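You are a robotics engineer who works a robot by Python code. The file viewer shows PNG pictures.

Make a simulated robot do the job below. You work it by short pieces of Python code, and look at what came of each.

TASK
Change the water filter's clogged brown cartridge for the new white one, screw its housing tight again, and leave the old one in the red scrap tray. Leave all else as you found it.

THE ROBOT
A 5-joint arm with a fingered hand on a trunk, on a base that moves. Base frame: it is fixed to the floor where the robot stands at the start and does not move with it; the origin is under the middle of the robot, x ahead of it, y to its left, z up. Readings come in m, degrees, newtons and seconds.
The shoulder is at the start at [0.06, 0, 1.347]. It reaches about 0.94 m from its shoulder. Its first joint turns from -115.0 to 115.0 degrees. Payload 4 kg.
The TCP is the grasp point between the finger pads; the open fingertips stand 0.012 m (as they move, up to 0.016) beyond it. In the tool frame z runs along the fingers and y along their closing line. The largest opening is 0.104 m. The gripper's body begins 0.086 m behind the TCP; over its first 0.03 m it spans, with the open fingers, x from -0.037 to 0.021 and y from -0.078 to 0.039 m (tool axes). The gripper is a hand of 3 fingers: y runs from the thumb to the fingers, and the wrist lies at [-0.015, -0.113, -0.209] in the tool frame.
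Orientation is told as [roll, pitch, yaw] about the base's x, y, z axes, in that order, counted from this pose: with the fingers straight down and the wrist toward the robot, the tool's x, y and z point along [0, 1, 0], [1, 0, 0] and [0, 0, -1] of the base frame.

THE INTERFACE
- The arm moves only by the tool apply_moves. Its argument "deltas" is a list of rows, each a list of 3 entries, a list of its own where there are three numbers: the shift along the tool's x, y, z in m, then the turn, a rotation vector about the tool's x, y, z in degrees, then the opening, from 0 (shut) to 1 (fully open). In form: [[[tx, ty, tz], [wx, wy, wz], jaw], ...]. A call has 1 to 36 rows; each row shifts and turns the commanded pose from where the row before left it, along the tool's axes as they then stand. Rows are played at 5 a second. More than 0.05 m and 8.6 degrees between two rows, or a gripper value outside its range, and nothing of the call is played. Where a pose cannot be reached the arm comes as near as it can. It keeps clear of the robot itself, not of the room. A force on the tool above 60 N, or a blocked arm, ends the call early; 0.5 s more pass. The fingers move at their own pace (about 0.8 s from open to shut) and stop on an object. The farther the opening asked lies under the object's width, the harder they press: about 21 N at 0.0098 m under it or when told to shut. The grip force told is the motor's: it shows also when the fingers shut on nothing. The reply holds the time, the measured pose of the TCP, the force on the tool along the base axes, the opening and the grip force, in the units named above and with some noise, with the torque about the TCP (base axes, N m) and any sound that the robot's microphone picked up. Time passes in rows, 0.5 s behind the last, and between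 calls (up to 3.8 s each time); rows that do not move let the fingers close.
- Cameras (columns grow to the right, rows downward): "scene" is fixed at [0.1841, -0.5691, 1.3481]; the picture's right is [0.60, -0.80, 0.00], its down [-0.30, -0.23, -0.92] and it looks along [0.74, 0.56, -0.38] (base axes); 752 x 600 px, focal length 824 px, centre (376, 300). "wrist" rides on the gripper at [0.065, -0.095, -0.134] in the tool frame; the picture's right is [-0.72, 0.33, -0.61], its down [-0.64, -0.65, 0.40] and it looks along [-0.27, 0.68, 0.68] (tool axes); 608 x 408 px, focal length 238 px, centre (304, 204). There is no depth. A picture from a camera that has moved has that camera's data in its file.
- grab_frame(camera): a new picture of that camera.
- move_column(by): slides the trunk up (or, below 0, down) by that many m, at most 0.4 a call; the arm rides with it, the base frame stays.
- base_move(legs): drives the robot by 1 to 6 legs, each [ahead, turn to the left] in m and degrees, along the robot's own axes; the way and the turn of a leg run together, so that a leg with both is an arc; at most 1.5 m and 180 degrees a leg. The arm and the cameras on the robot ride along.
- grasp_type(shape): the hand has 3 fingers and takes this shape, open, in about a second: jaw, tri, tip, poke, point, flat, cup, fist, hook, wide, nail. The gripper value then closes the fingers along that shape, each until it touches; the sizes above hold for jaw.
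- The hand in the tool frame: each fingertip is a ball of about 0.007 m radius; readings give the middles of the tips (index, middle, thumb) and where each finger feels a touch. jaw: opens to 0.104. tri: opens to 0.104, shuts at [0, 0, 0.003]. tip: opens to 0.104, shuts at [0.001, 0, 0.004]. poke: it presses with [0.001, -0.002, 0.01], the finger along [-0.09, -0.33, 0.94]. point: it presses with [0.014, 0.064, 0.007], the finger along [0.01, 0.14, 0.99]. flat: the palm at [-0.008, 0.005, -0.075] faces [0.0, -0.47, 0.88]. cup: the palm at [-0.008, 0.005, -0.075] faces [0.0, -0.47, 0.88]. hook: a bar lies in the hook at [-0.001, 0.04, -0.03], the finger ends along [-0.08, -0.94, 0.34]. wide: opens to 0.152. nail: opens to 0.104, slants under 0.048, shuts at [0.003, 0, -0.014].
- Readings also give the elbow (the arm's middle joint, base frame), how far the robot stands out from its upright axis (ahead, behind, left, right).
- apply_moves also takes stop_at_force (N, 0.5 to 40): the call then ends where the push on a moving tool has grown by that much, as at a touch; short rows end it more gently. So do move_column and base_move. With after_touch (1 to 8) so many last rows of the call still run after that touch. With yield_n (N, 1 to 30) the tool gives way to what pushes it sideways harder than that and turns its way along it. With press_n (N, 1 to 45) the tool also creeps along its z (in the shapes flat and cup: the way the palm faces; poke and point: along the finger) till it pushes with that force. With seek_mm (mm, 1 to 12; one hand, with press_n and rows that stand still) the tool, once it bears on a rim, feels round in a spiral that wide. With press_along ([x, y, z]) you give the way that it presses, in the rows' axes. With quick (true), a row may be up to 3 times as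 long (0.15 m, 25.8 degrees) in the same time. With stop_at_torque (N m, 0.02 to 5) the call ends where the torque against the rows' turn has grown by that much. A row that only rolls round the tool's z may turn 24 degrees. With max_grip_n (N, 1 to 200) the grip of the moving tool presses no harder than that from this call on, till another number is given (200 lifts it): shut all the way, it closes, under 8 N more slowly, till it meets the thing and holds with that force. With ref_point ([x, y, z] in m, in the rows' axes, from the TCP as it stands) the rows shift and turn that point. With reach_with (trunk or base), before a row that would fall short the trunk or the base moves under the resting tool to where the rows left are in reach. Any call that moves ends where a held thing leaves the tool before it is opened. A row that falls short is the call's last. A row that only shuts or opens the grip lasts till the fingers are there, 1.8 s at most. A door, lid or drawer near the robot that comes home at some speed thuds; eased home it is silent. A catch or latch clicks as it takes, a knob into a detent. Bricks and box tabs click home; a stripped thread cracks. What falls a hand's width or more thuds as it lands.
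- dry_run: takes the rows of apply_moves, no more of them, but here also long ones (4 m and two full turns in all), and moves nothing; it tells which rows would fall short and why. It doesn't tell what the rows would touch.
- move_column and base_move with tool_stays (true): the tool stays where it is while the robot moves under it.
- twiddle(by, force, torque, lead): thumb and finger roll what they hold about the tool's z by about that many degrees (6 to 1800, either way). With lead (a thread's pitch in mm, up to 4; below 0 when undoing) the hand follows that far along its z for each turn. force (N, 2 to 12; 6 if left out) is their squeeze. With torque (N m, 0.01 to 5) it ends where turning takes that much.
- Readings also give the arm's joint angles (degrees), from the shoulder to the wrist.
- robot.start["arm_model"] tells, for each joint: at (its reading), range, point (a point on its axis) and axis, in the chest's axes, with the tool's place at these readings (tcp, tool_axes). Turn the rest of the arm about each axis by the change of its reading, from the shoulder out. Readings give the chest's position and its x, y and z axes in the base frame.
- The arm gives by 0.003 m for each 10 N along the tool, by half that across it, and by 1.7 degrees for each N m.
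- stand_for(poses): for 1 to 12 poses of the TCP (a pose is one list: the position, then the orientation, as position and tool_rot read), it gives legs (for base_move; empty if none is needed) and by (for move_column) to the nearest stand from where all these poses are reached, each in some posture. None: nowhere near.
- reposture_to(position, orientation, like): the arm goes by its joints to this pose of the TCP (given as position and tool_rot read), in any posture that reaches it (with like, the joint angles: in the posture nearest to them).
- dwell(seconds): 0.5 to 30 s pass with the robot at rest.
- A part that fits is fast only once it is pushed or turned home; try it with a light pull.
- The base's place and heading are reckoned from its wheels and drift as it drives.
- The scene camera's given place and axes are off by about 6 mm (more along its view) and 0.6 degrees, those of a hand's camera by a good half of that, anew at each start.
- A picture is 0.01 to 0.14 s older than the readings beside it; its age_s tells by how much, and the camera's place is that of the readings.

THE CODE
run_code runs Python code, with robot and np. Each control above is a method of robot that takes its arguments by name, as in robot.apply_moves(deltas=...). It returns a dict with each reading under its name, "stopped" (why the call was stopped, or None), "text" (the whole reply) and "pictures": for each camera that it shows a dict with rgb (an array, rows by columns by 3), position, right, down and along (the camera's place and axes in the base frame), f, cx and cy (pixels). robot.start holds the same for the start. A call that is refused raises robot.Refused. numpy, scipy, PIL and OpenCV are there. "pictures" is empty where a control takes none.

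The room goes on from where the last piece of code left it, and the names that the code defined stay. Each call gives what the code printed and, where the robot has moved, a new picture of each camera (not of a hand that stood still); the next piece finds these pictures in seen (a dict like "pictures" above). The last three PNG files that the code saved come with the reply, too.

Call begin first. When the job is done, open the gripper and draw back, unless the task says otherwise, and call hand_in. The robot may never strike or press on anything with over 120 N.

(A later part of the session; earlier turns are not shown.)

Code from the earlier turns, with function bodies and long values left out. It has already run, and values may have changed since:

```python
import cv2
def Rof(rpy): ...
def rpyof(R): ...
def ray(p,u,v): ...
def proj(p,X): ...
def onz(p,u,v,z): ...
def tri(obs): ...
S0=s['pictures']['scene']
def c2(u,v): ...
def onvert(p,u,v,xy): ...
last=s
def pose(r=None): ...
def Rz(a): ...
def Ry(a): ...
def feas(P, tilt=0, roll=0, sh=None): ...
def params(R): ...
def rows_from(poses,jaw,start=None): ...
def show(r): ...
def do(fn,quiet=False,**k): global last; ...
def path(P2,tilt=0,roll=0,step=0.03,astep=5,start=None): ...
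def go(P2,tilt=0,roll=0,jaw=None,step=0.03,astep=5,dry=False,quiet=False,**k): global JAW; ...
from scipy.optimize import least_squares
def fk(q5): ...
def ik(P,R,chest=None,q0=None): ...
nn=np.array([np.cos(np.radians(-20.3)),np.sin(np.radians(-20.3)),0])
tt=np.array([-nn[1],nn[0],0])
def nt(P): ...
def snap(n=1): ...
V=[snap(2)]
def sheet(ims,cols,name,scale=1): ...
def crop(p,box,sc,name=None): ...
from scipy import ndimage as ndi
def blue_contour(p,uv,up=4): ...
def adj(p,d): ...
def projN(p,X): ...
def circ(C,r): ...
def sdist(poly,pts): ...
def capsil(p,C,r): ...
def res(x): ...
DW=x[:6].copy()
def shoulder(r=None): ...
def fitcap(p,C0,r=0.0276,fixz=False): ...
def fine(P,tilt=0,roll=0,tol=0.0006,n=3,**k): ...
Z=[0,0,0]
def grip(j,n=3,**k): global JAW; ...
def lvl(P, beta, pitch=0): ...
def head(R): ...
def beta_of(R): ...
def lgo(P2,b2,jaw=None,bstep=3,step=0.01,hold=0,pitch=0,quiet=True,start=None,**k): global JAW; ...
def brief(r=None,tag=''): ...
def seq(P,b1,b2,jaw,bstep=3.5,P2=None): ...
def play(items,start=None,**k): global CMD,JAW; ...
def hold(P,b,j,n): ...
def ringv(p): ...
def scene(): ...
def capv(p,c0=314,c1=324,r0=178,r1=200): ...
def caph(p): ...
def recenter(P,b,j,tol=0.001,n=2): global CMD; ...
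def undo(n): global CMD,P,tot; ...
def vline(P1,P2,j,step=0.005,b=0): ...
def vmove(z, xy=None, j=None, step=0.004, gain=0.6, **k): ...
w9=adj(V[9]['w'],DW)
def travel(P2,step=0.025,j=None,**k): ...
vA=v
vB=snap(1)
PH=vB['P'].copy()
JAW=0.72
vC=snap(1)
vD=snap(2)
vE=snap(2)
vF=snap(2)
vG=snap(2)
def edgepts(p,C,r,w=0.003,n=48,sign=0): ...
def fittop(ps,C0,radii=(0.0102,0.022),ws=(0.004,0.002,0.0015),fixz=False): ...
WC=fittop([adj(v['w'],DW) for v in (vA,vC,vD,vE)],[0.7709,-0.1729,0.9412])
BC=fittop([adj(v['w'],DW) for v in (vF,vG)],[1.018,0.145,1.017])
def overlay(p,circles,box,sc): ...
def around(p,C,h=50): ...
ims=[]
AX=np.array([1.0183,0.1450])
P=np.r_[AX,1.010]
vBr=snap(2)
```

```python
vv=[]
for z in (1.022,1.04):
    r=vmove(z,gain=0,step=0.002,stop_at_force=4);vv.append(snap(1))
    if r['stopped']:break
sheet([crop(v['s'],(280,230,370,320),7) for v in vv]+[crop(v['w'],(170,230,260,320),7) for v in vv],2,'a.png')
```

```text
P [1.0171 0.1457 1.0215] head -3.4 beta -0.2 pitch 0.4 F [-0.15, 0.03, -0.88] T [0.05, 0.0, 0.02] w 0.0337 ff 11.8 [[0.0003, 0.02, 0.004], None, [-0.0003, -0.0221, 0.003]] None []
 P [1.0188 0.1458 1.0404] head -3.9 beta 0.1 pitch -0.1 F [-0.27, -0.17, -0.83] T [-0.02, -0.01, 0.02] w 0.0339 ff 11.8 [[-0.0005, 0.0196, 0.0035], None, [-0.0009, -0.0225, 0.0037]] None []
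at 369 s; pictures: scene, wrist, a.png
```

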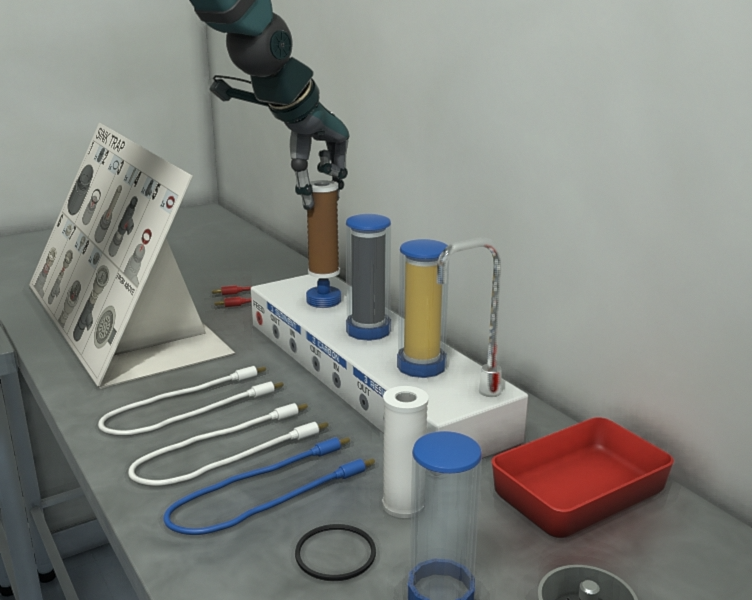

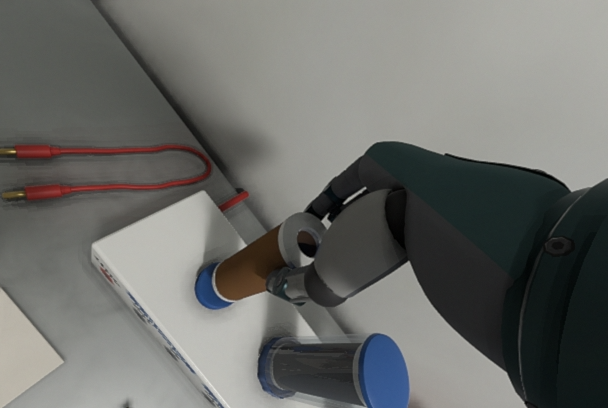

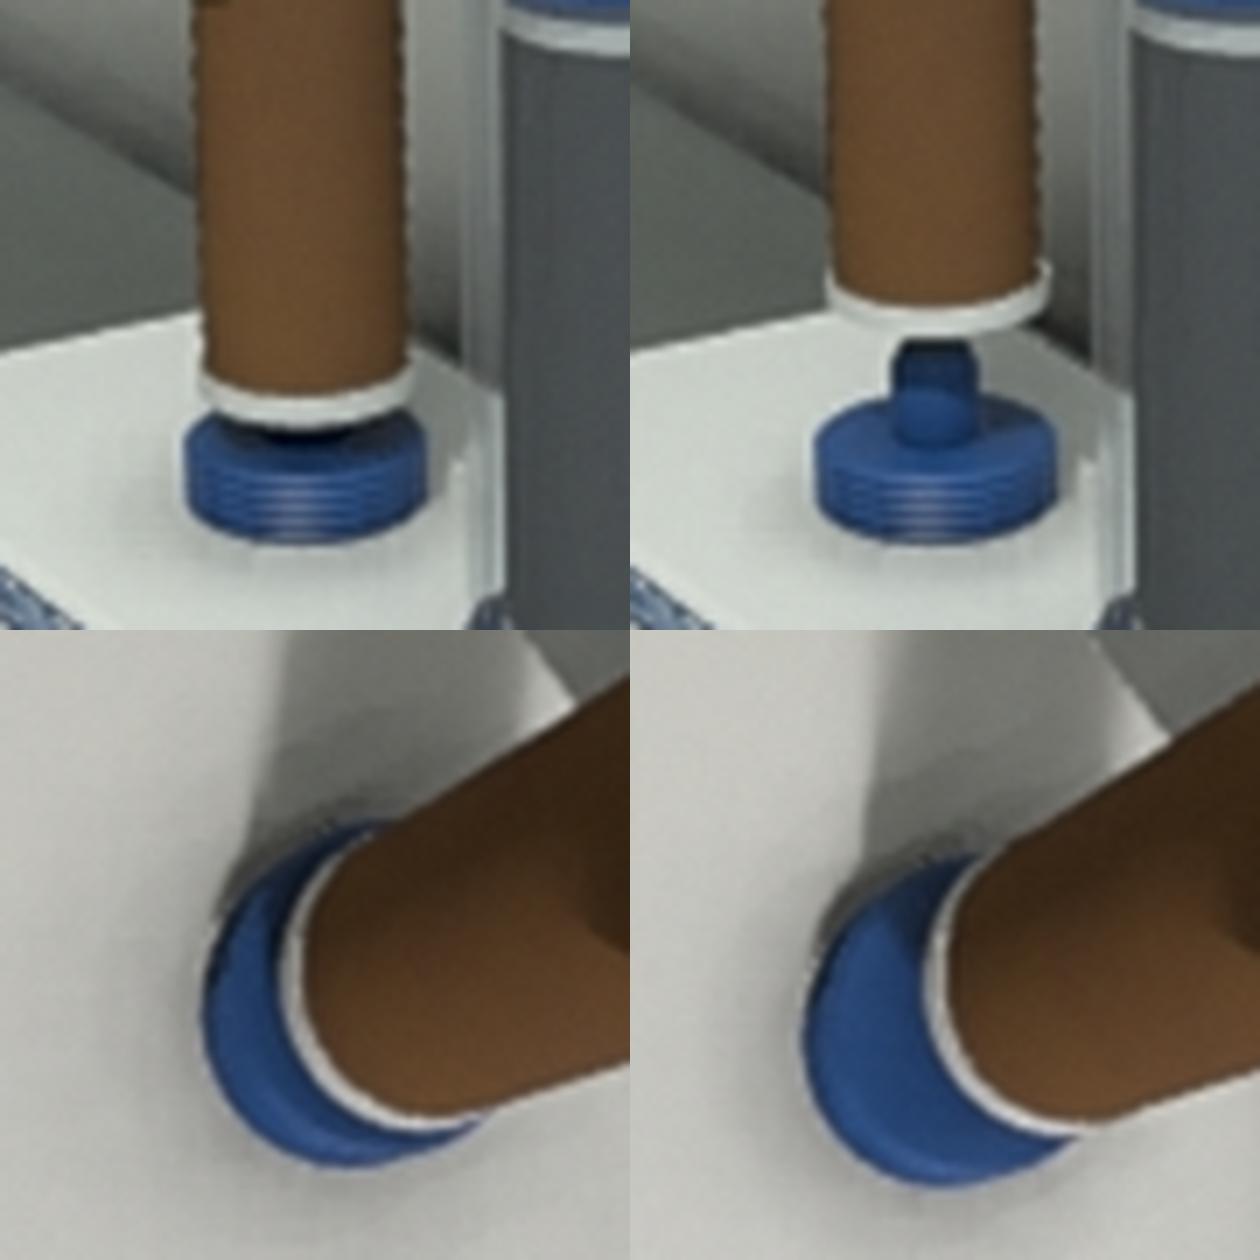

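```python
vmove(1.06,gain=0,step=0.005)
travel([1.0,0.13,1.21])
wE=adj(vE['w'],DW);wD=adj(vD['w'],DW);wC=adj(vC['w'],DW);w5=adj(V[5]['w'],DW);w1=adj(V[1]['w'],DW);w4=adj(V[4]['w'],DW);w6=adj(V[6]['w'],DW)
TC=[]
for a,b,c in [((208,158),(160,80),(170,42)),((254,177),(231,111),(248,83)),((245,243),(226,195),(247,169)),((190,232),(139,178),(149,152))]:
    X=onz(wE,*a,0.855);TC.append(X);print(nt(X),nt(onz(wD,*b,0.855)),tri([(wE,*a),(wD,*b),(wC,*c)])[0])
print('spout tip',tri([(w9,364,331),(w5,301,341),(w6,214,401)]))
print('spout base',nt(onz(wE,160,175,0.885)))
X=tri([(w9,364,331),(w5,301,341),(w6,214,401)])[0];print(nt(X))
print('spout top in scene',nt(onvert(S0,470,240,[0.897,-0.16])))
sheet([crop(V[4]['s'],(290,0,530,210),3),crop(vBr['s'],(190,40,430,250),3)],2,'a.png')
```

```text
P [1.0189 0.1455 1.0595] head -3.5 beta -0.1 pitch -0.1 F [-0.29, 0.12, -0.8] T [-0.02, 0.0, 0.01] w 0.0329 ff 11.6 [[0.0007, 0.0202, 0.0046], None, [-0.001, -0.0219, 0.0032]] None []
 P [0.9985 0.129  1.2117] head -5.2 beta -0.1 pitch -0.2 F [-0.29, 0.23, -0.7] T [0.0, 0.0, 0.02] w 0.0333 ff 12.2 [[0.0002, 0.0202, 0.0037], None, [-0.0001, -0.0223, 0.0034]] None []
[1.034 0.083 0.855] [1.031 0.083 0.855] [ 1.001  -0.2811  0.8509]
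[ 1.035 -0.027  0.855] [ 1.034 -0.026  0.855] [ 0.9627 -0.3852  0.8527]
[ 0.866 -0.028  0.855] [ 0.864 -0.025  0.855] [ 0.8002 -0.3202  0.8631]
[0.861 0.079 0.855] [0.859 0.08  0.855] [ 0.8395 -0.2272  0.8399]
spout tip (array([ 0.8586, -0.1474,  1.0417]), [array([0.9, 0.4]), array([-0.2, -0. ]), array([-0.6, -0.7])])
spout base [0.935 0.155 0.885]
[0.856 0.16  1.042]
spout top in scene [0.891 0.166 1.079]
at 373 s; pictures: scene, wrist, a.png
```

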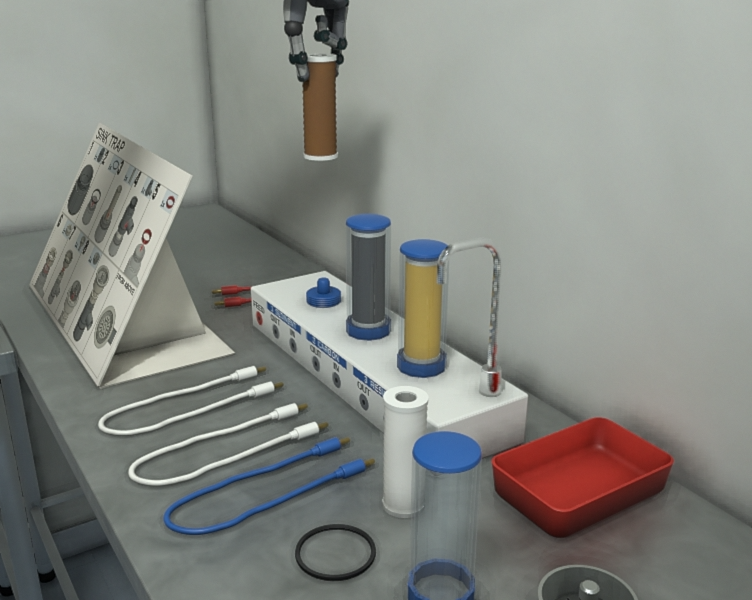

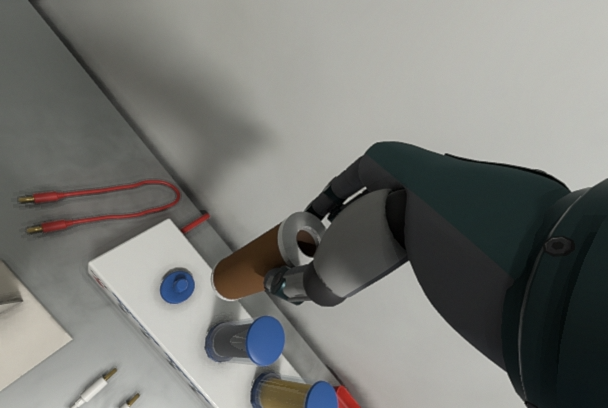

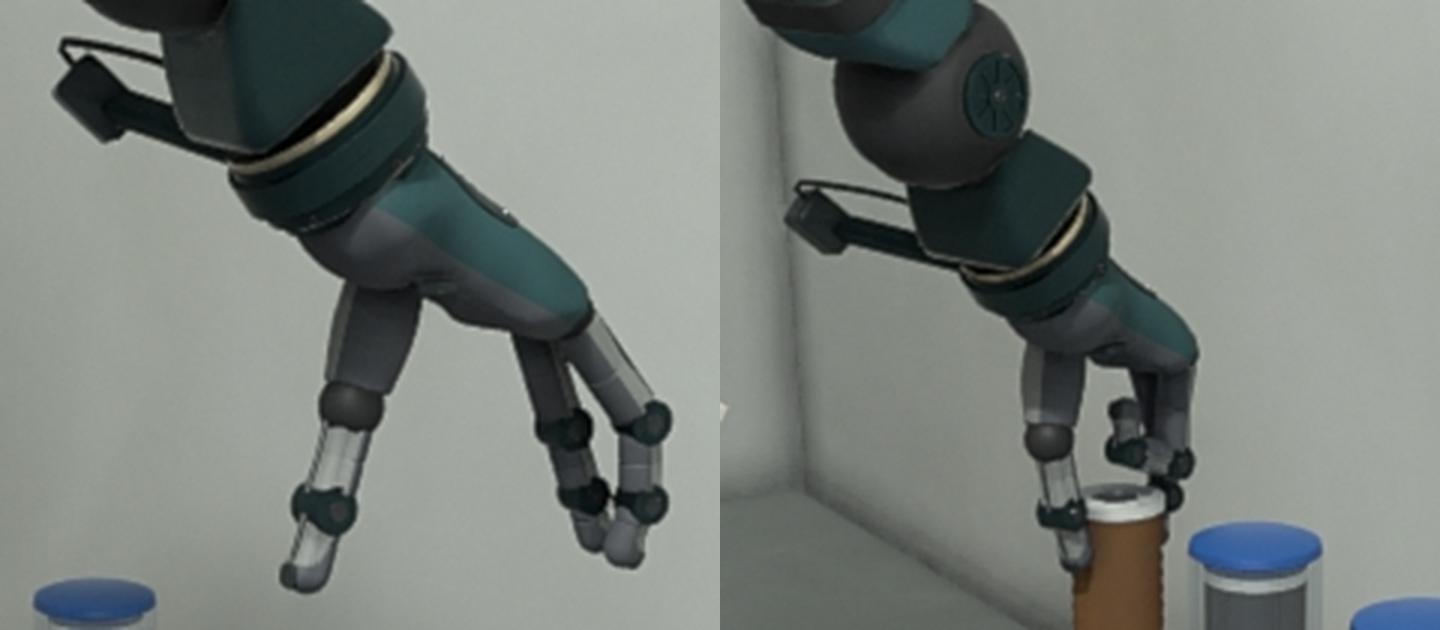

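```python
vSp=snap(2)
TP=0.908*nn+0.018*tt;print(TP)
travel([0.86,-0.05,1.23],step=0.035)
travel([TP[0],TP[1],1.22],step=0.03)
do('move_column',by=-0.1)
print(last['chest position'],ik(np.r_[TP[:2],0.93],lvl(np.r_[TP[:2],0.93],0)))
travel([TP[0],TP[1],1.0],step=0.015,stop_at_force=4)
```

```text
[ 0.8578 -0.2981  0.    ]
 P [ 0.8616 -0.0491  1.2292] head -24.0 beta 0.2 pitch 0.1 F [0.1, 0.0, -0.89] T [0.0, -0.01, 0.02] w 0.0335 ff 11.7 [[-0.0004, 0.0206, 0.004], None, [-0.0005, -0.0219, 0.0027]] None []
 P [ 0.8597 -0.3004  1.2182] head -42.3 beta -0.1 pitch 0.1 F [0.57, 0.49, -1.0] T [-0.02, -0.01, 0.0] w 0.0335 ff 12.0 [[0.0001, 0.0204, 0.004], None, [-0.0014, -0.0219, 0.0031]] None []
t 381.5 pos [0.8586, -0.2994, 1.118] rot [-0.1, -0.2, -42.3] F [0.1, -0.2, -0.5] T [-0.01, 0.02, 0.01] w 0.0335 ff 11.9 stop None
    touch: [[-0.0003, 0.0207, 0.0048], -, [-0.0008, -0.0218, 0.0026]] | joint angles: [25.4, 57.3, 0.0, 71.3, 0.0, 14.3, -0.2]
[0.2599, 0.1923, 1.3675] (array([25.3, 81.7, 56.7,  4.6,  0. ]), 0.0001)
 P [ 0.8588 -0.2983  0.999 ] head -42.4 beta 0.0 pitch -0.3 F [-0.02, -0.51, -0.78] T [-0.02, 0.02, 0.01] w 0.0335 ff 11.7 [[-0.0002, 0.0203, 0.004], None, [-0.0009, -0.0221, 0.0032]] None []
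at 387 s; pictures: scene, wrist
```

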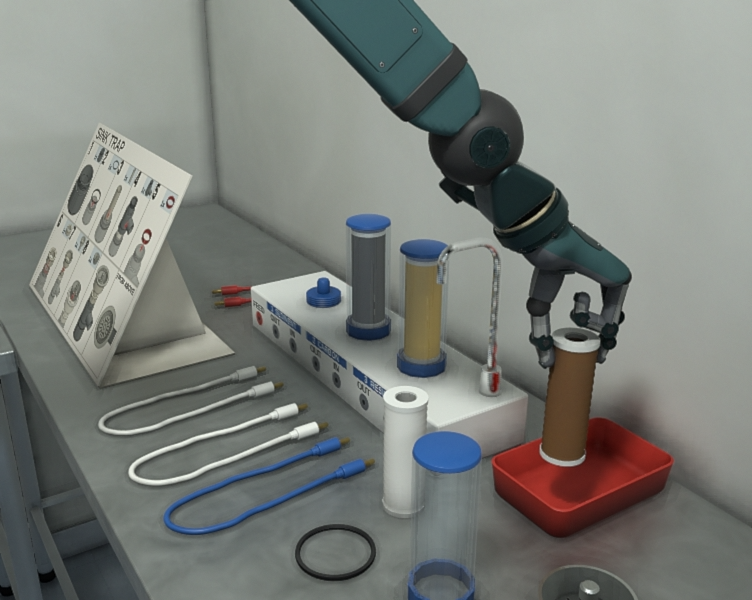

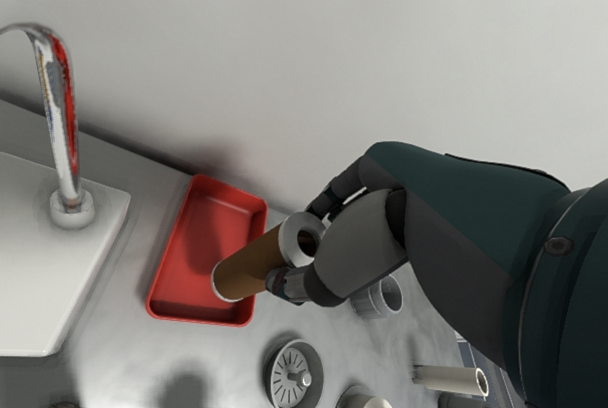

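```python
vmove(0.948,gain=0,step=0.004,stop_at_force=3)
if not last['stopped']: vmove(0.922,gain=0,step=0.001,stop_at_force=2.5)
do('dwell',quiet=True,seconds=1);brief()
```

```text
P [ 0.8584 -0.2977  0.9499] head -42.3 beta -0.1 pitch 0.1 F [-0.09, 0.28, -0.86] T [0.04, 0.0, -0.02] w 0.0329 ff 11.9 [[0.0002, 0.0196, 0.004], None, [0.0003, -0.0226, 0.0027]] None []
 P [ 0.8583 -0.2995  0.9333] head -42.3 beta -0.1 pitch 0.1 F [-0.3, 0.2, 1.1] T [0.04, -0.01, 0.0] w 0.0331 ff 12.1 [[-0.0001, 0.0199, 0.0038], None, [-0.001, -0.0219, 0.0021]] stopped in row 19: the force on the tool changed by as much as was asked; the commanded pose now lies on the row's line, as far along as the tool got []
 P [ 0.8584 -0.2996  0.9333] head -42.3 beta -0.1 pitch 0.2 F [-0.22, 0.07, 1.27] T [-0.02, -0.02, 0.0] w 0.0336 ff 11.6 [[0.0008, 0.0197, 0.0034], None, [-0.0005, -0.022, 0.0031]] None []
at 396 s; pictures: scene, wrist
```

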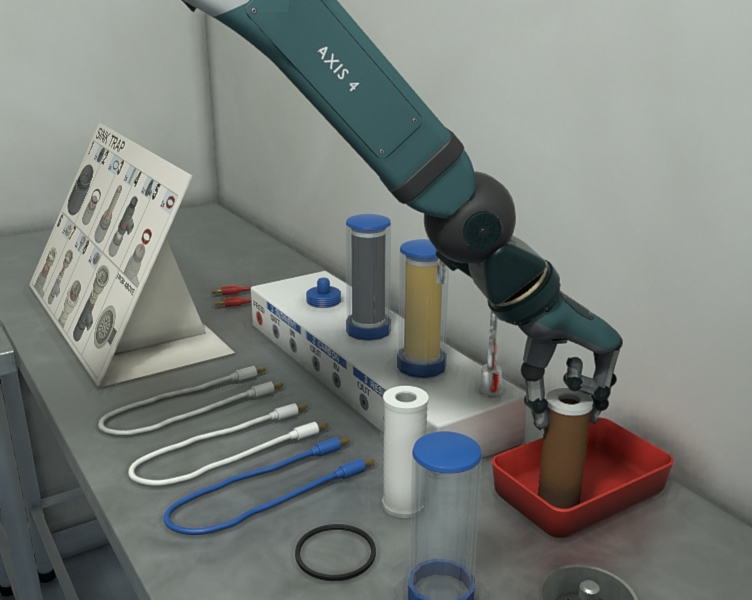

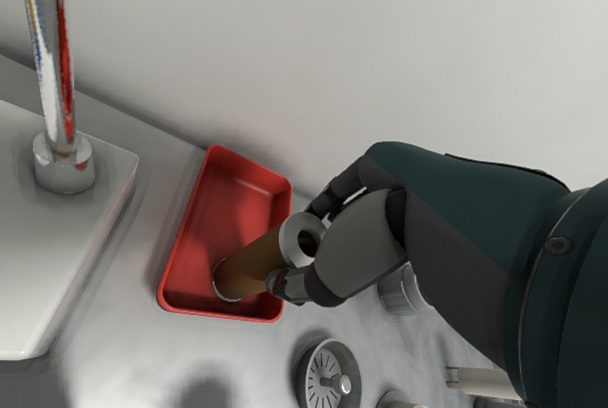

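```python
do('apply_moves',quiet=True,deltas=[[Z,Z,j] for j in (0.28,0.33,0.37,0.41,0.46,0.52,0.6,0.66,0.66)]);JAW=0.66;brief()
vmove(0.99,gain=0,step=0.008)
travel([0.85,-0.29,1.10])
travel([0.74,-0.20,1.09]);v1=snap(2)
WP=WC[0].copy()
travel([WP[0],WP[1],1.0]);v2=snap(2)
print(fittop([adj(v['w'],DW) for v in (v1,v2)],WP,fixz=True),fittop([adj(v['w'],DW) for v in (v1,v2,vA,vC,vD,vE)],WP))
```

```text
P [ 0.8585 -0.2996  0.933 ] head -42.3 beta -0.1 pitch 0.1 F [0.07, 0.09, 0.31] T [0.0, 0.02, 0.01] w 0.0703 ff 0.0 None None []
 P [ 0.8571 -0.3006  0.9907] head -42.6 beta -0.0 pitch -0.1 F [-0.57, 0.07, 0.1] T [-0.03, -0.02, 0.01] w 0.0703 ff 0.1 None None []
 P [ 0.8506 -0.2876  1.0991] head -42.6 beta 0.2 pitch -0.3 F [0.38, -0.13, 0.6] T [-0.01, 0.0, 0.02] w 0.0703 ff 0.1 None None []
 P [ 0.7386 -0.2     1.0911] head -42.9 beta -0.4 pitch 0.4 F [0.42, 0.18, 0.28] T [0.0, -0.03, 0.06] w 0.0703 ff 0.0 None None []
 P [ 0.7713 -0.167   0.9988] head -38.9 beta 0.3 pitch 0.0 F [-0.09, 0.49, -0.35] T [-0.02, -0.01, 0.0] w 0.0703 ff 0.1 None None []
(array([ 0.7719, -0.1685,  0.9459]), array([0.0103, 0.022 ]), np.float64(0.3944579123972591)) (array([ 0.7713, -0.1683,  0.9458]), array([0.0106, 0.0219]), np.float64(0.3879948959641326))
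at 409 s; pictures: scene, wrist
```

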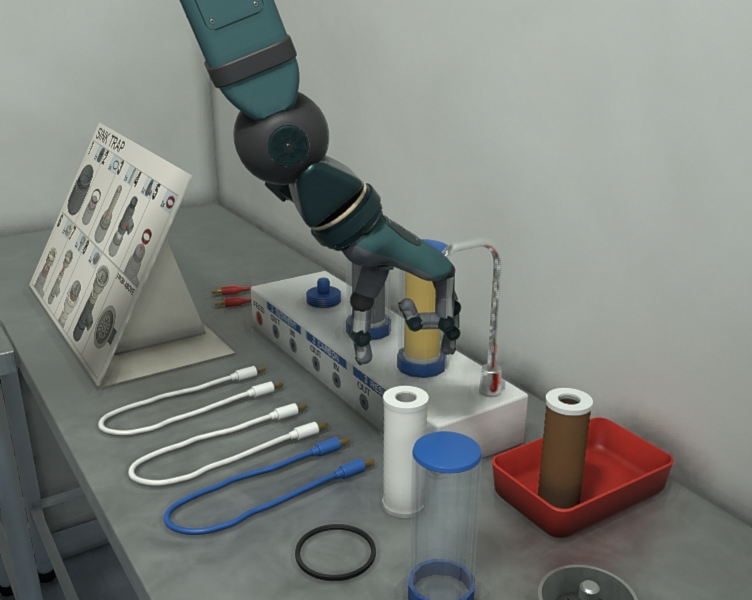

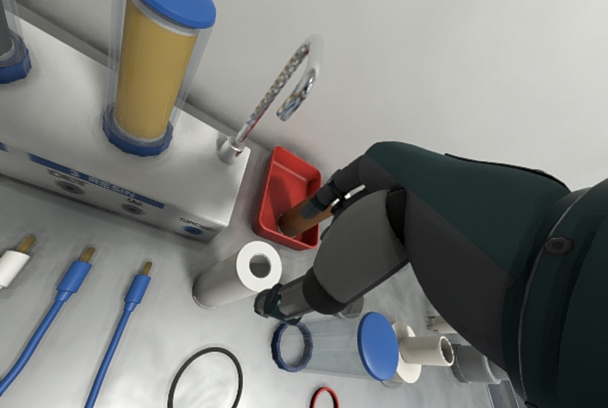

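```python
P=np.array([0.7722,-0.1690,0.9315])
vmove(0.9315,xy=P[:2],step=0.005,stop_at_force=3)
recenter(P,0,JAW,tol=0.0007,n=3);brief()
play(hold(P,0,0.52,2));play(hold(P,0,0.0,2),max_grip_n=3);brief()
play(hold(P,0,0.0,3),max_grip_n=12);brief()
vW=snap(2);print(vW['P'])
vmove(0.96,gain=0,step=0.004)
vW2=snap(2)
sheet([crop(v['w'],(190,190,350,330),4) for v in (vSp,vW,vW2)],2,'a.png')
```

```text
P [ 0.773  -0.1705  0.9333] head -38.4 beta -0.2 pitch -0.2 F [0.12, 0.15, 0.34] T [0.01, -0.03, -0.01] w 0.0703 ff 0.1 None None []
 P [ 0.7733 -0.1681  0.9301] head -38.3 beta -0.1 pitch -0.3 F [0.4, 0.1, 0.0] T [-0.01, 0.0, 0.0] w 0.0703 ff 0.0 None None []
 P [ 0.7733 -0.1683  0.9303] head -38.5 beta -0.1 pitch -0.2 F [0.14, 0.13, -0.13] T [-0.01, -0.01, 0.0] w 0.0 ff 3.2 None None []
 P [ 0.7733 -0.1683  0.9303] head -38.5 beta -0.1 pitch -0.2 F [-0.15, 0.05, 0.09] T [-0.01, -0.02, -0.01] w 0.0 ff 12.1 None None []
[ 0.7733 -0.1683  0.9303]
 P [ 0.7726 -0.1705  0.9617] head -38.4 beta -0.3 pitch -0.1 F [-0.09, -0.06, -0.08] T [0.0, 0.02, 0.03] w 0.0 ff 12.0 None None []
at 426 s; pictures: scene, wrist, a.png
```

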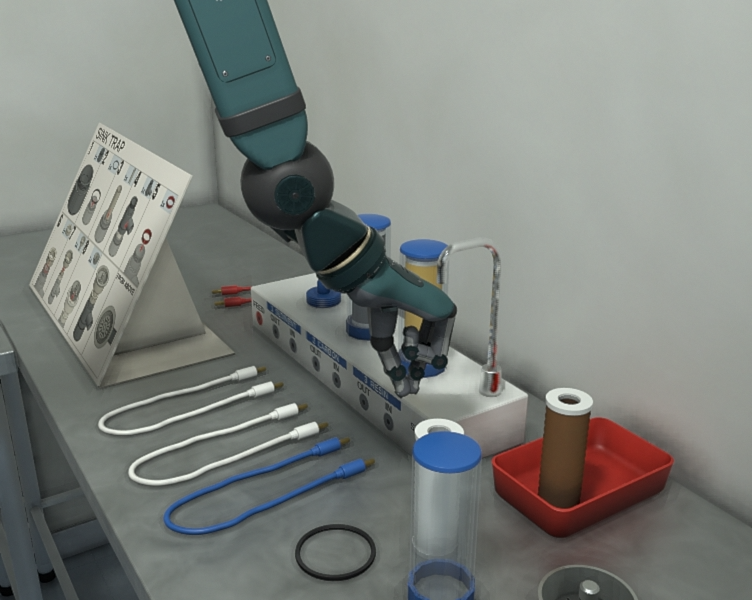

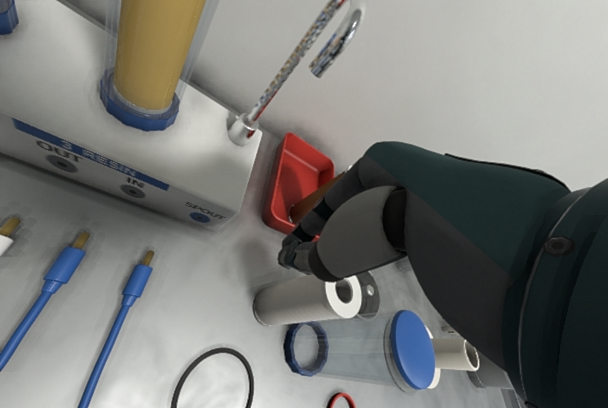

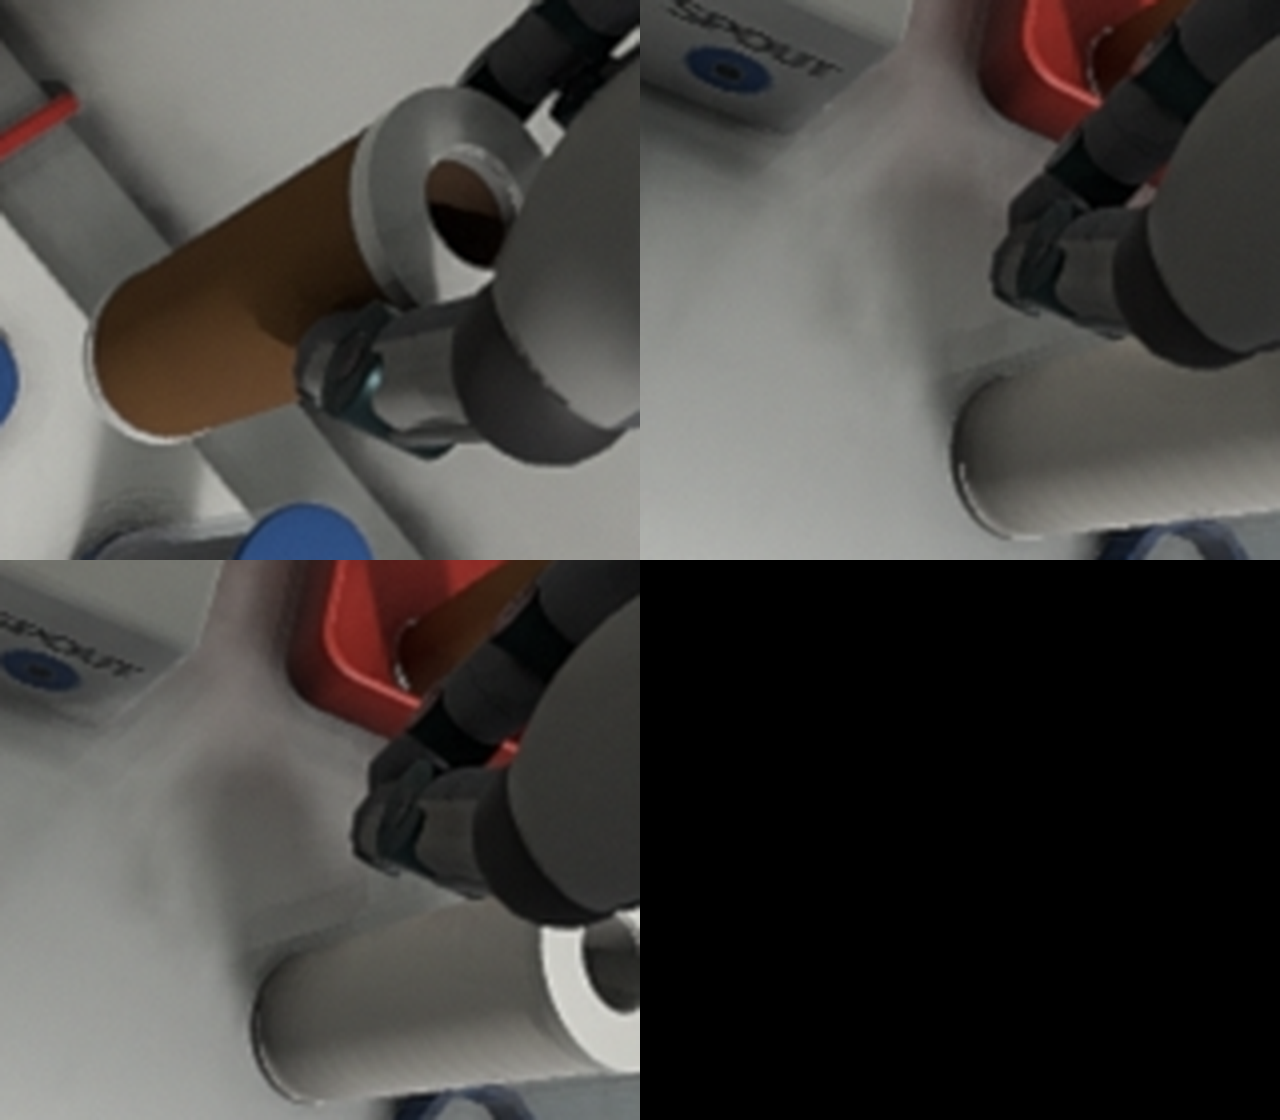

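```python
vmove(1.03,gain=0,step=0.01)
v1=snap(2)
travel([0.72,-0.24,1.06]);v2=snap(2)
X,e=tri([(adj(vW2['w'],DW),343,291),(v1['s'],438,429)]);print(X,e)
print(onz(adj(vW2['w'],DW),343,291,0.9459))
F=fittop([adj(v['w'],DW) for v in (v2,v1)],onz(adj(vW2['w'],DW),343,291,0.9459),fixz=True);print(F)
ims=[]
for v in (v1,v2):
    p=adj(v['w'],DW);ims.append(overlay(p,[(F[0],r,(255,0,0)) for r in F[1]],around(p,F[0],75),4))
sheet(ims,2,'a.png')
```

```text
P [ 0.7719 -0.1693  1.0311] head -38.8 beta 0.0 pitch 0.1 F [0.06, -0.02, 0.28] T [0.01, 0.02, -0.03] w 0.0 ff 12.2 None None []
 P [ 0.7212 -0.2417  1.059 ] head -47.7 beta 0.1 pitch 0.2 F [-0.2, -0.28, 0.48] T [-0.01, -0.02, 0.01] w 0.0 ff 12.5 None None []
[ 0.7379 -0.2206  0.9512] [array([ 0., -0.]), array([0., 0.])]
[ 0.7379 -0.2265  0.9459]
(array([ 0.7378, -0.2297,  0.9459]), array([0.0104, 0.0221]), np.float64(0.12951595682399986))
at 436 s; pictures: scene, wrist, a.png
```

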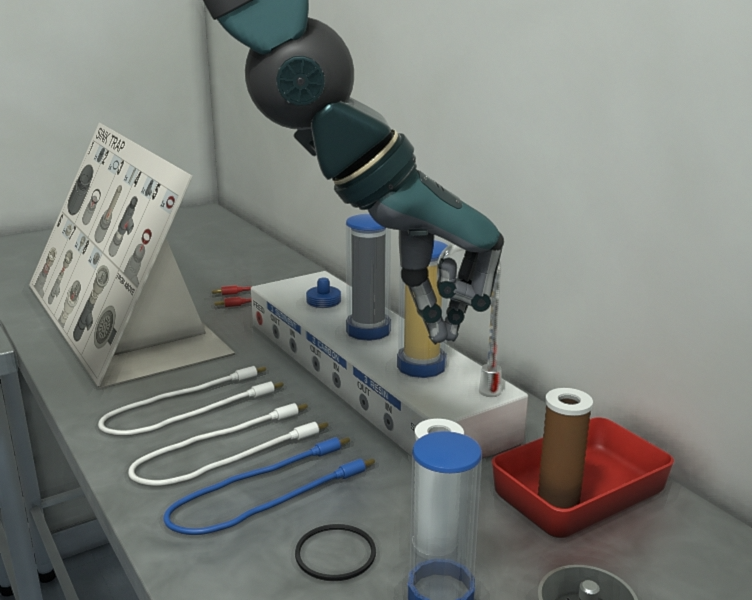

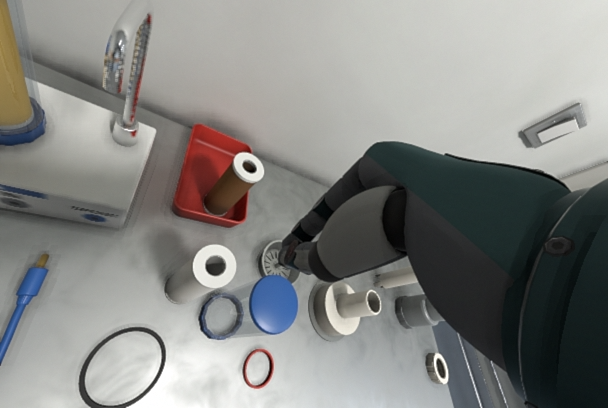

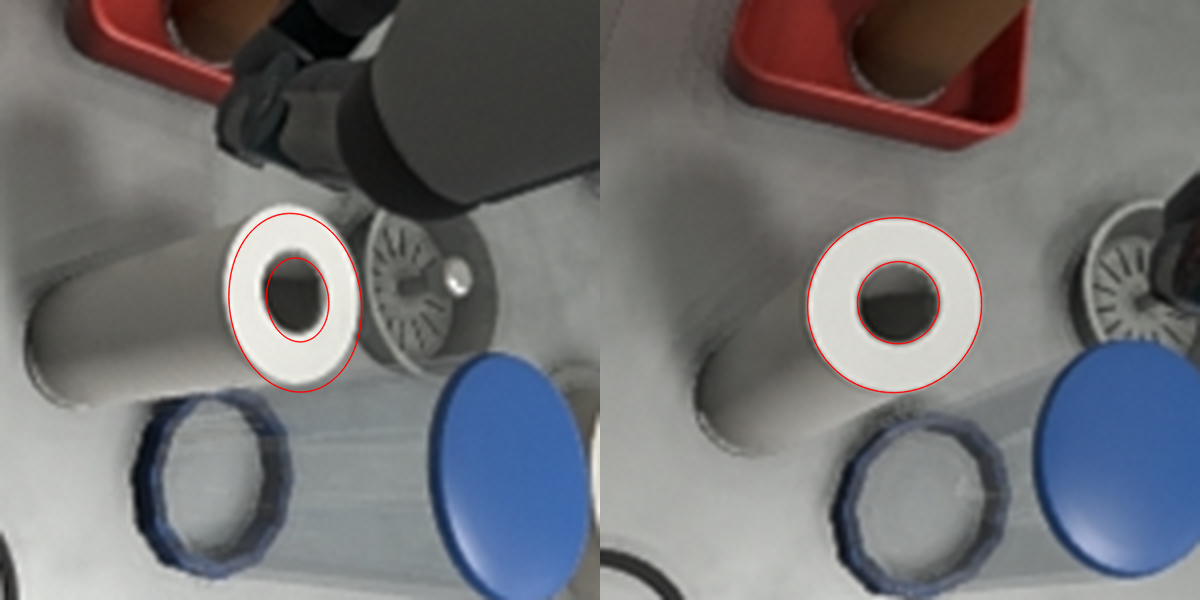

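```python
do('grasp_type',shape='jaw');JAW=1.0
play(hold(pose()[0],0,0.68,3),start=pose());print(last['fingertips'],last['width'])
travel([0.70,-0.27,1.04]);v3=snap(2)
travel([0.738,-0.229,1.0]);v4=snap(2)
for vs in ((v1,),(v2,),(v3,),(v4,)):
    print(fittop([adj(v['w'],DW) for v in vs],F[0],fixz=True))
F2=fittop([adj(v['w'],DW) for v in (v1,v2,v3,v4)],F[0]);print(F2)
ims=[]
for v in (v3,v4):
    p=adj(v['w'],DW);ims.append(overlay(p,[(F2[0],r,(255,0,0)) for r in F2[1]],around(p,F2[0],75),4))
sheet(ims,2,'a.png')
```

```text
t 438.4 pos [0.721, -0.2419, 1.0588] rot [0.1, -0.1, -47.7] F [-0.2, 0.0, 0.0] T [0.0, -0.02, 0.0] w 0.0942 ff 0.1 stop None
    joint angles: [30.3, 47.4, 0.0, 106.3, 0.0, -11.0, 0.3]
[[0.0061, 0.042, 0.0045], [-0.0108, 0.0429, 0.0024], [0.0007, -0.0403, 0.0036]] 0.0707
 P [ 0.7002 -0.2689  1.0415] head -50.7 beta 0.0 pitch 0.0 F [-0.04, -0.29, -0.16] T [-0.01, 0.0, -0.04] w 0.0717 ff 0.0 None None []
 P [ 0.7388 -0.23    1.0004] head -45.3 beta 0.1 pitch 0.1 F [-0.32, 0.3, -0.06] T [-0.01, -0.03, 0.01] w 0.0717 ff 0.1 None None []
(array([ 0.7399, -0.229 ,  0.9459]), array([0.0105, 0.0222]), np.float64(0.12170234185741026))
(array([ 0.7377, -0.2297,  0.9459]), array([0.0104, 0.0221]), np.float64(0.08751530716296063))
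(array([ 0.7388, -0.2279,  0.9459]), array([0.0106, 0.022 ]), np.float64(0.1451517019497663))
(array([ 0.7387, -0.2283,  0.9459]), array([0.0105, 0.0221]), np.float64(0.10885927417204284))
(array([ 0.7387, -0.2278,  0.9467]), array([0.0106, 0.0219]), np.float64(0.254526016426077))
at 444 s; pictures: scene, wrist, a.png
```

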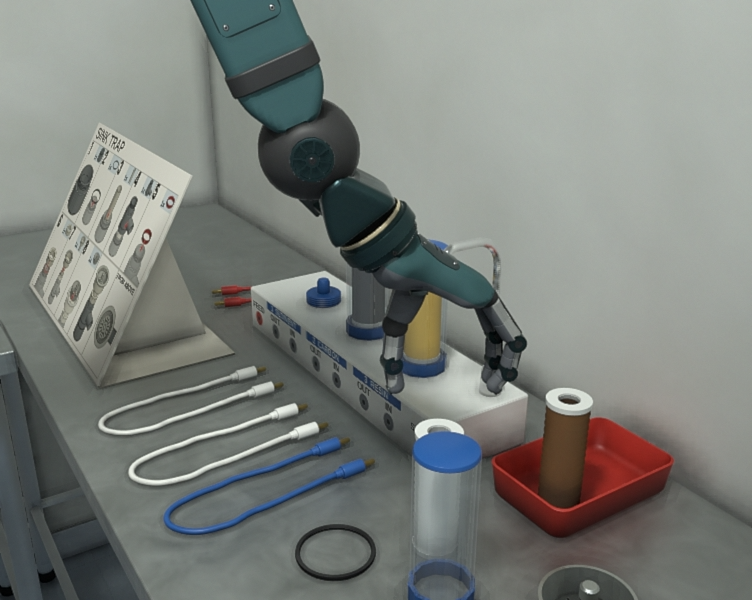

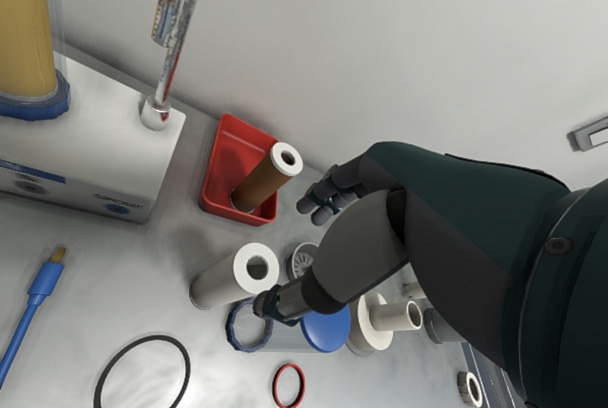

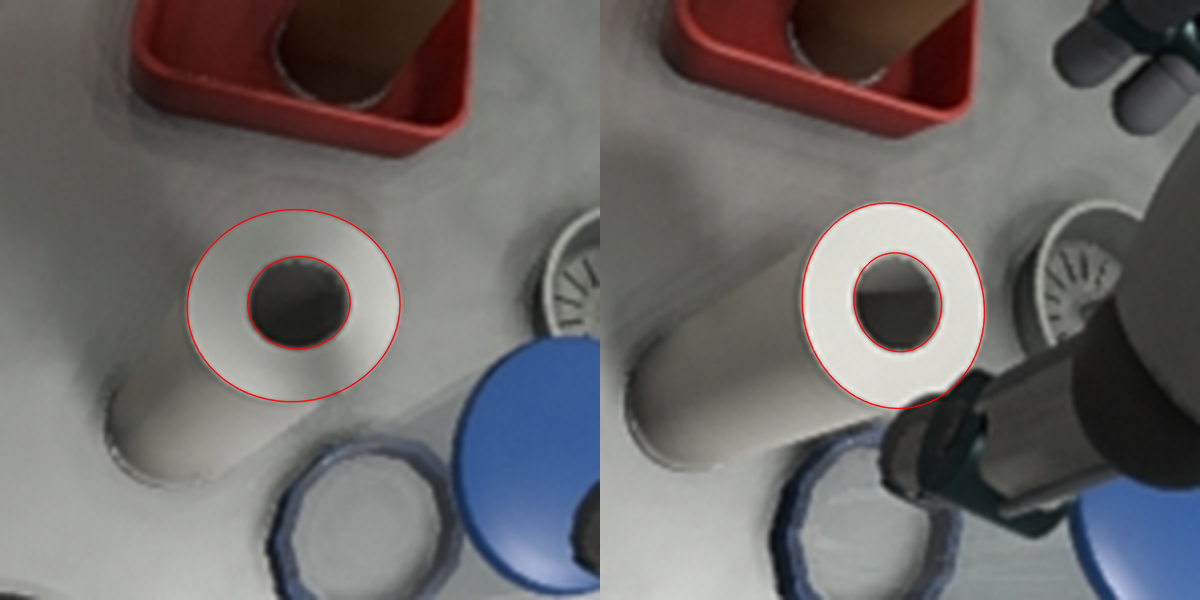

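```python
P=np.array([0.7398,-0.2268,0.928])
vmove(0.96,xy=P[:2],step=0.005,stop_at_force=3)
vmove(0.928,xy=P[:2],step=0.004,stop_at_force=3)
recenter(P,0,JAW,tol=0.0008,n=3);brief()
v5=snap(2);print(v5['P'],last['fingertips'])
def intool(v,X): return v['R'].T@(np.array(X)-v['P'])
F5=fittop([adj(v5['w'],DW)],F2[0],radii=(0.0105,0.022),fixz=True);print(F5,intool(v5,F5[0]))
p=adj(v5['w'],DW)
sheet([overlay(p,[(F5[0],r,(255,0,0)) for r in F5[1]],(190,170,350,330),4),crop(v5['s'],(360,350,520,510),4)],2,'a.png')
```

```text
P [ 0.7398 -0.2263  0.9584] head -45.3 beta 0.2 pitch 0.0 F [0.09, 0.02, -0.3] T [-0.03, 0.0, 0.01] w 0.0717 ff 0.0 None None []
 P [ 0.7393 -0.2273  0.928 ] head -44.9 beta -0.1 pitch -0.0 F [0.52, 0.49, 0.15] T [0.03, 0.0, 0.02] w 0.0717 ff 0.1 None None []
 P [ 0.7393 -0.2273  0.928 ] head -44.9 beta -0.1 pitch -0.0 F [0.52, 0.49, 0.15] T [0.03, 0.0, 0.02] w 0.0717 ff 0.1 None None []
[ 0.7393 -0.2273  0.928 ] [[0.0061, 0.042, 0.0045], [-0.0108, 0.0433, 0.0042], [-0.0001, -0.0426, 0.0037]]
(array([ 0.7395, -0.2264,  0.9467]), array([0.0107, 0.0219]), np.float64(0.1487103015065034)) [ 0.0007 -0.0005 -0.0187]
at 450 s; pictures: scene, wrist, a.png
```

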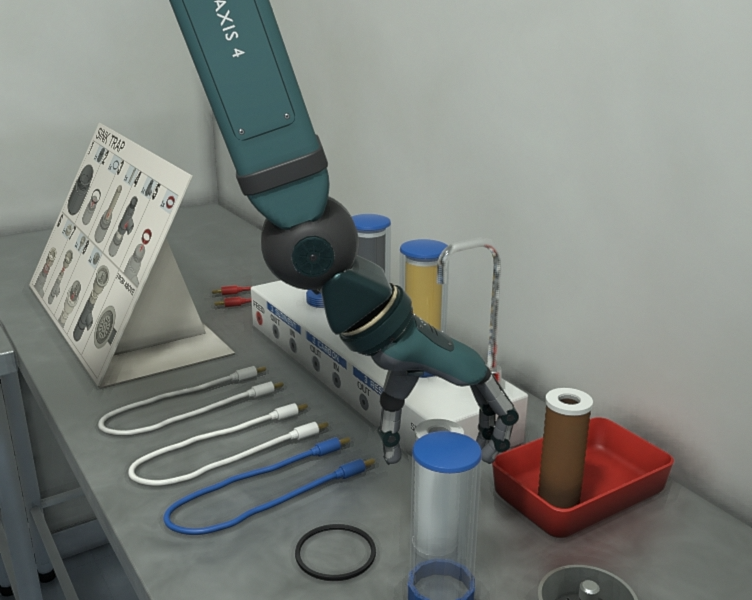

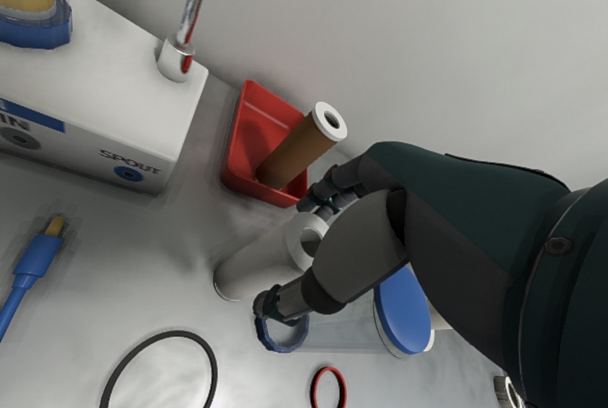

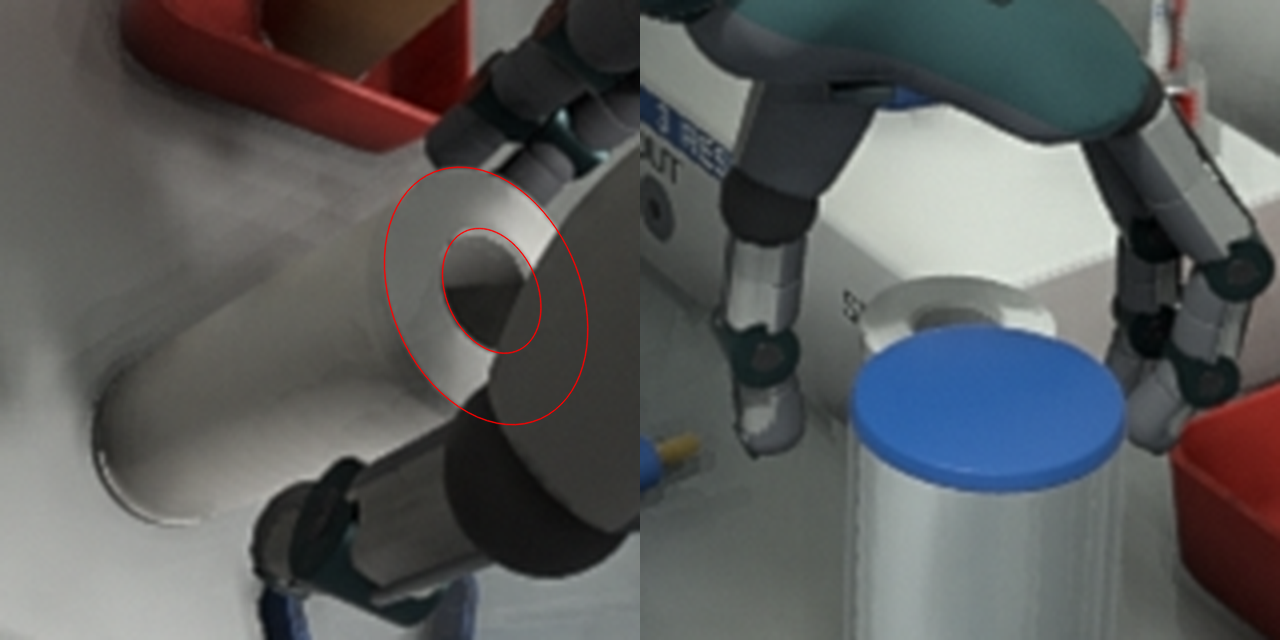

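```python
Fb=fittop([adj(vBr['w'],DW)],[1.0165,0.145,1.0235],radii=(0.0105,0.022),fixz=True);print(Fb,intool(vBr,Fb[0]))
Pm,Rm=pose();Q=Pm+Rm[:,0]*0.0015
play(hold(Q,0,JAW,3),start=(Pm,Rm));brief()
ims=[]
for j in (0.56,0.48,0.43,0.39):
    do('apply_moves',quiet=True,deltas=[[Z,Z,j]]*2,max_grip_n=10);JAW=j;brief();print(last['fingertips'])
    v=snap(1);Fx=fittop([adj(v['w'],DW)],F5[0],radii=(0.0105,0.022),fixz=True);print('   ',Fx[0],intool(v,Fx[0]))
    ims.append(crop(v['w'],(190,170,350,330),3.5))
    if last['finger_force']>3 or np.linalg.norm(Fx[0]-F5[0])>0.003: break
sheet(ims,2,'a.png')
```

```text
(array([1.0178, 0.1456, 1.0235]), array([0.0097, 0.0219]), np.float64(0.18333053711969152)) [ 0.0006  0.0005 -0.0129]
 P [ 0.7415 -0.2268  0.9266] head -44.9 beta -0.1 pitch -0.1 F [0.18, 0.32, 0.65] T [0.0, 0.01, 0.01] w 0.0717 ff 0.1 None None []
 P [ 0.7415 -0.2268  0.9266] head -44.9 beta -0.1 pitch -0.1 F [-0.15, -0.05, 0.02] T [0.04, 0.0, 0.0] w 0.0577 ff 0.0 None None []
[[0.0062, 0.0364, 0.0041], [-0.0108, 0.0368, 0.0038], [0.0, -0.0361, 0.0031]]
    [ 0.7395 -0.2282  0.9467] [-0.0024 -0.0004 -0.0201]
 P [ 0.7415 -0.2268  0.9266] head -44.9 beta -0.1 pitch -0.1 F [-0.13, 0.26, -0.22] T [0.0, 0.01, -0.01] w 0.0492 ff 0.1 None None []
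[[0.0057, 0.031, 0.004], [-0.0108, 0.0323, 0.004], [0.0001, -0.033, 0.0024]]
    [ 0.7396 -0.2282  0.9467] [-0.0024 -0.0004 -0.0201]
 P [ 0.7415 -0.2268  0.9266] head -44.9 beta -0.1 pitch -0.1 F [0.05, -0.05, 0.06] T [0.02, 0.02, 0.01] w 0.0442 ff 0.1 None None []
[[0.0068, 0.0285, 0.0042], [-0.0109, 0.029, 0.0046], [-0.0001, -0.0302, 0.0035]]
    [ 0.7396 -0.2282  0.9467] [-0.0024 -0.0004 -0.0201]
 P [ 0.7415 -0.2267  0.9266] head -44.9 beta -0.1 pitch -0.1 F [0.18, 0.04, 0.0] T [-0.01, 0.0, -0.02] w 0.0411 ff 0.1 None None []
[[0.006, 0.0266, 0.0037], [-0.011, 0.0278, 0.0037], [0.0006, -0.0279, 0.0031]]
    [ 0.7406 -0.2296  0.9467] [-0.0027  0.0014 -0.0201]
at 457 s; pictures: scene, wrist, a.png
```

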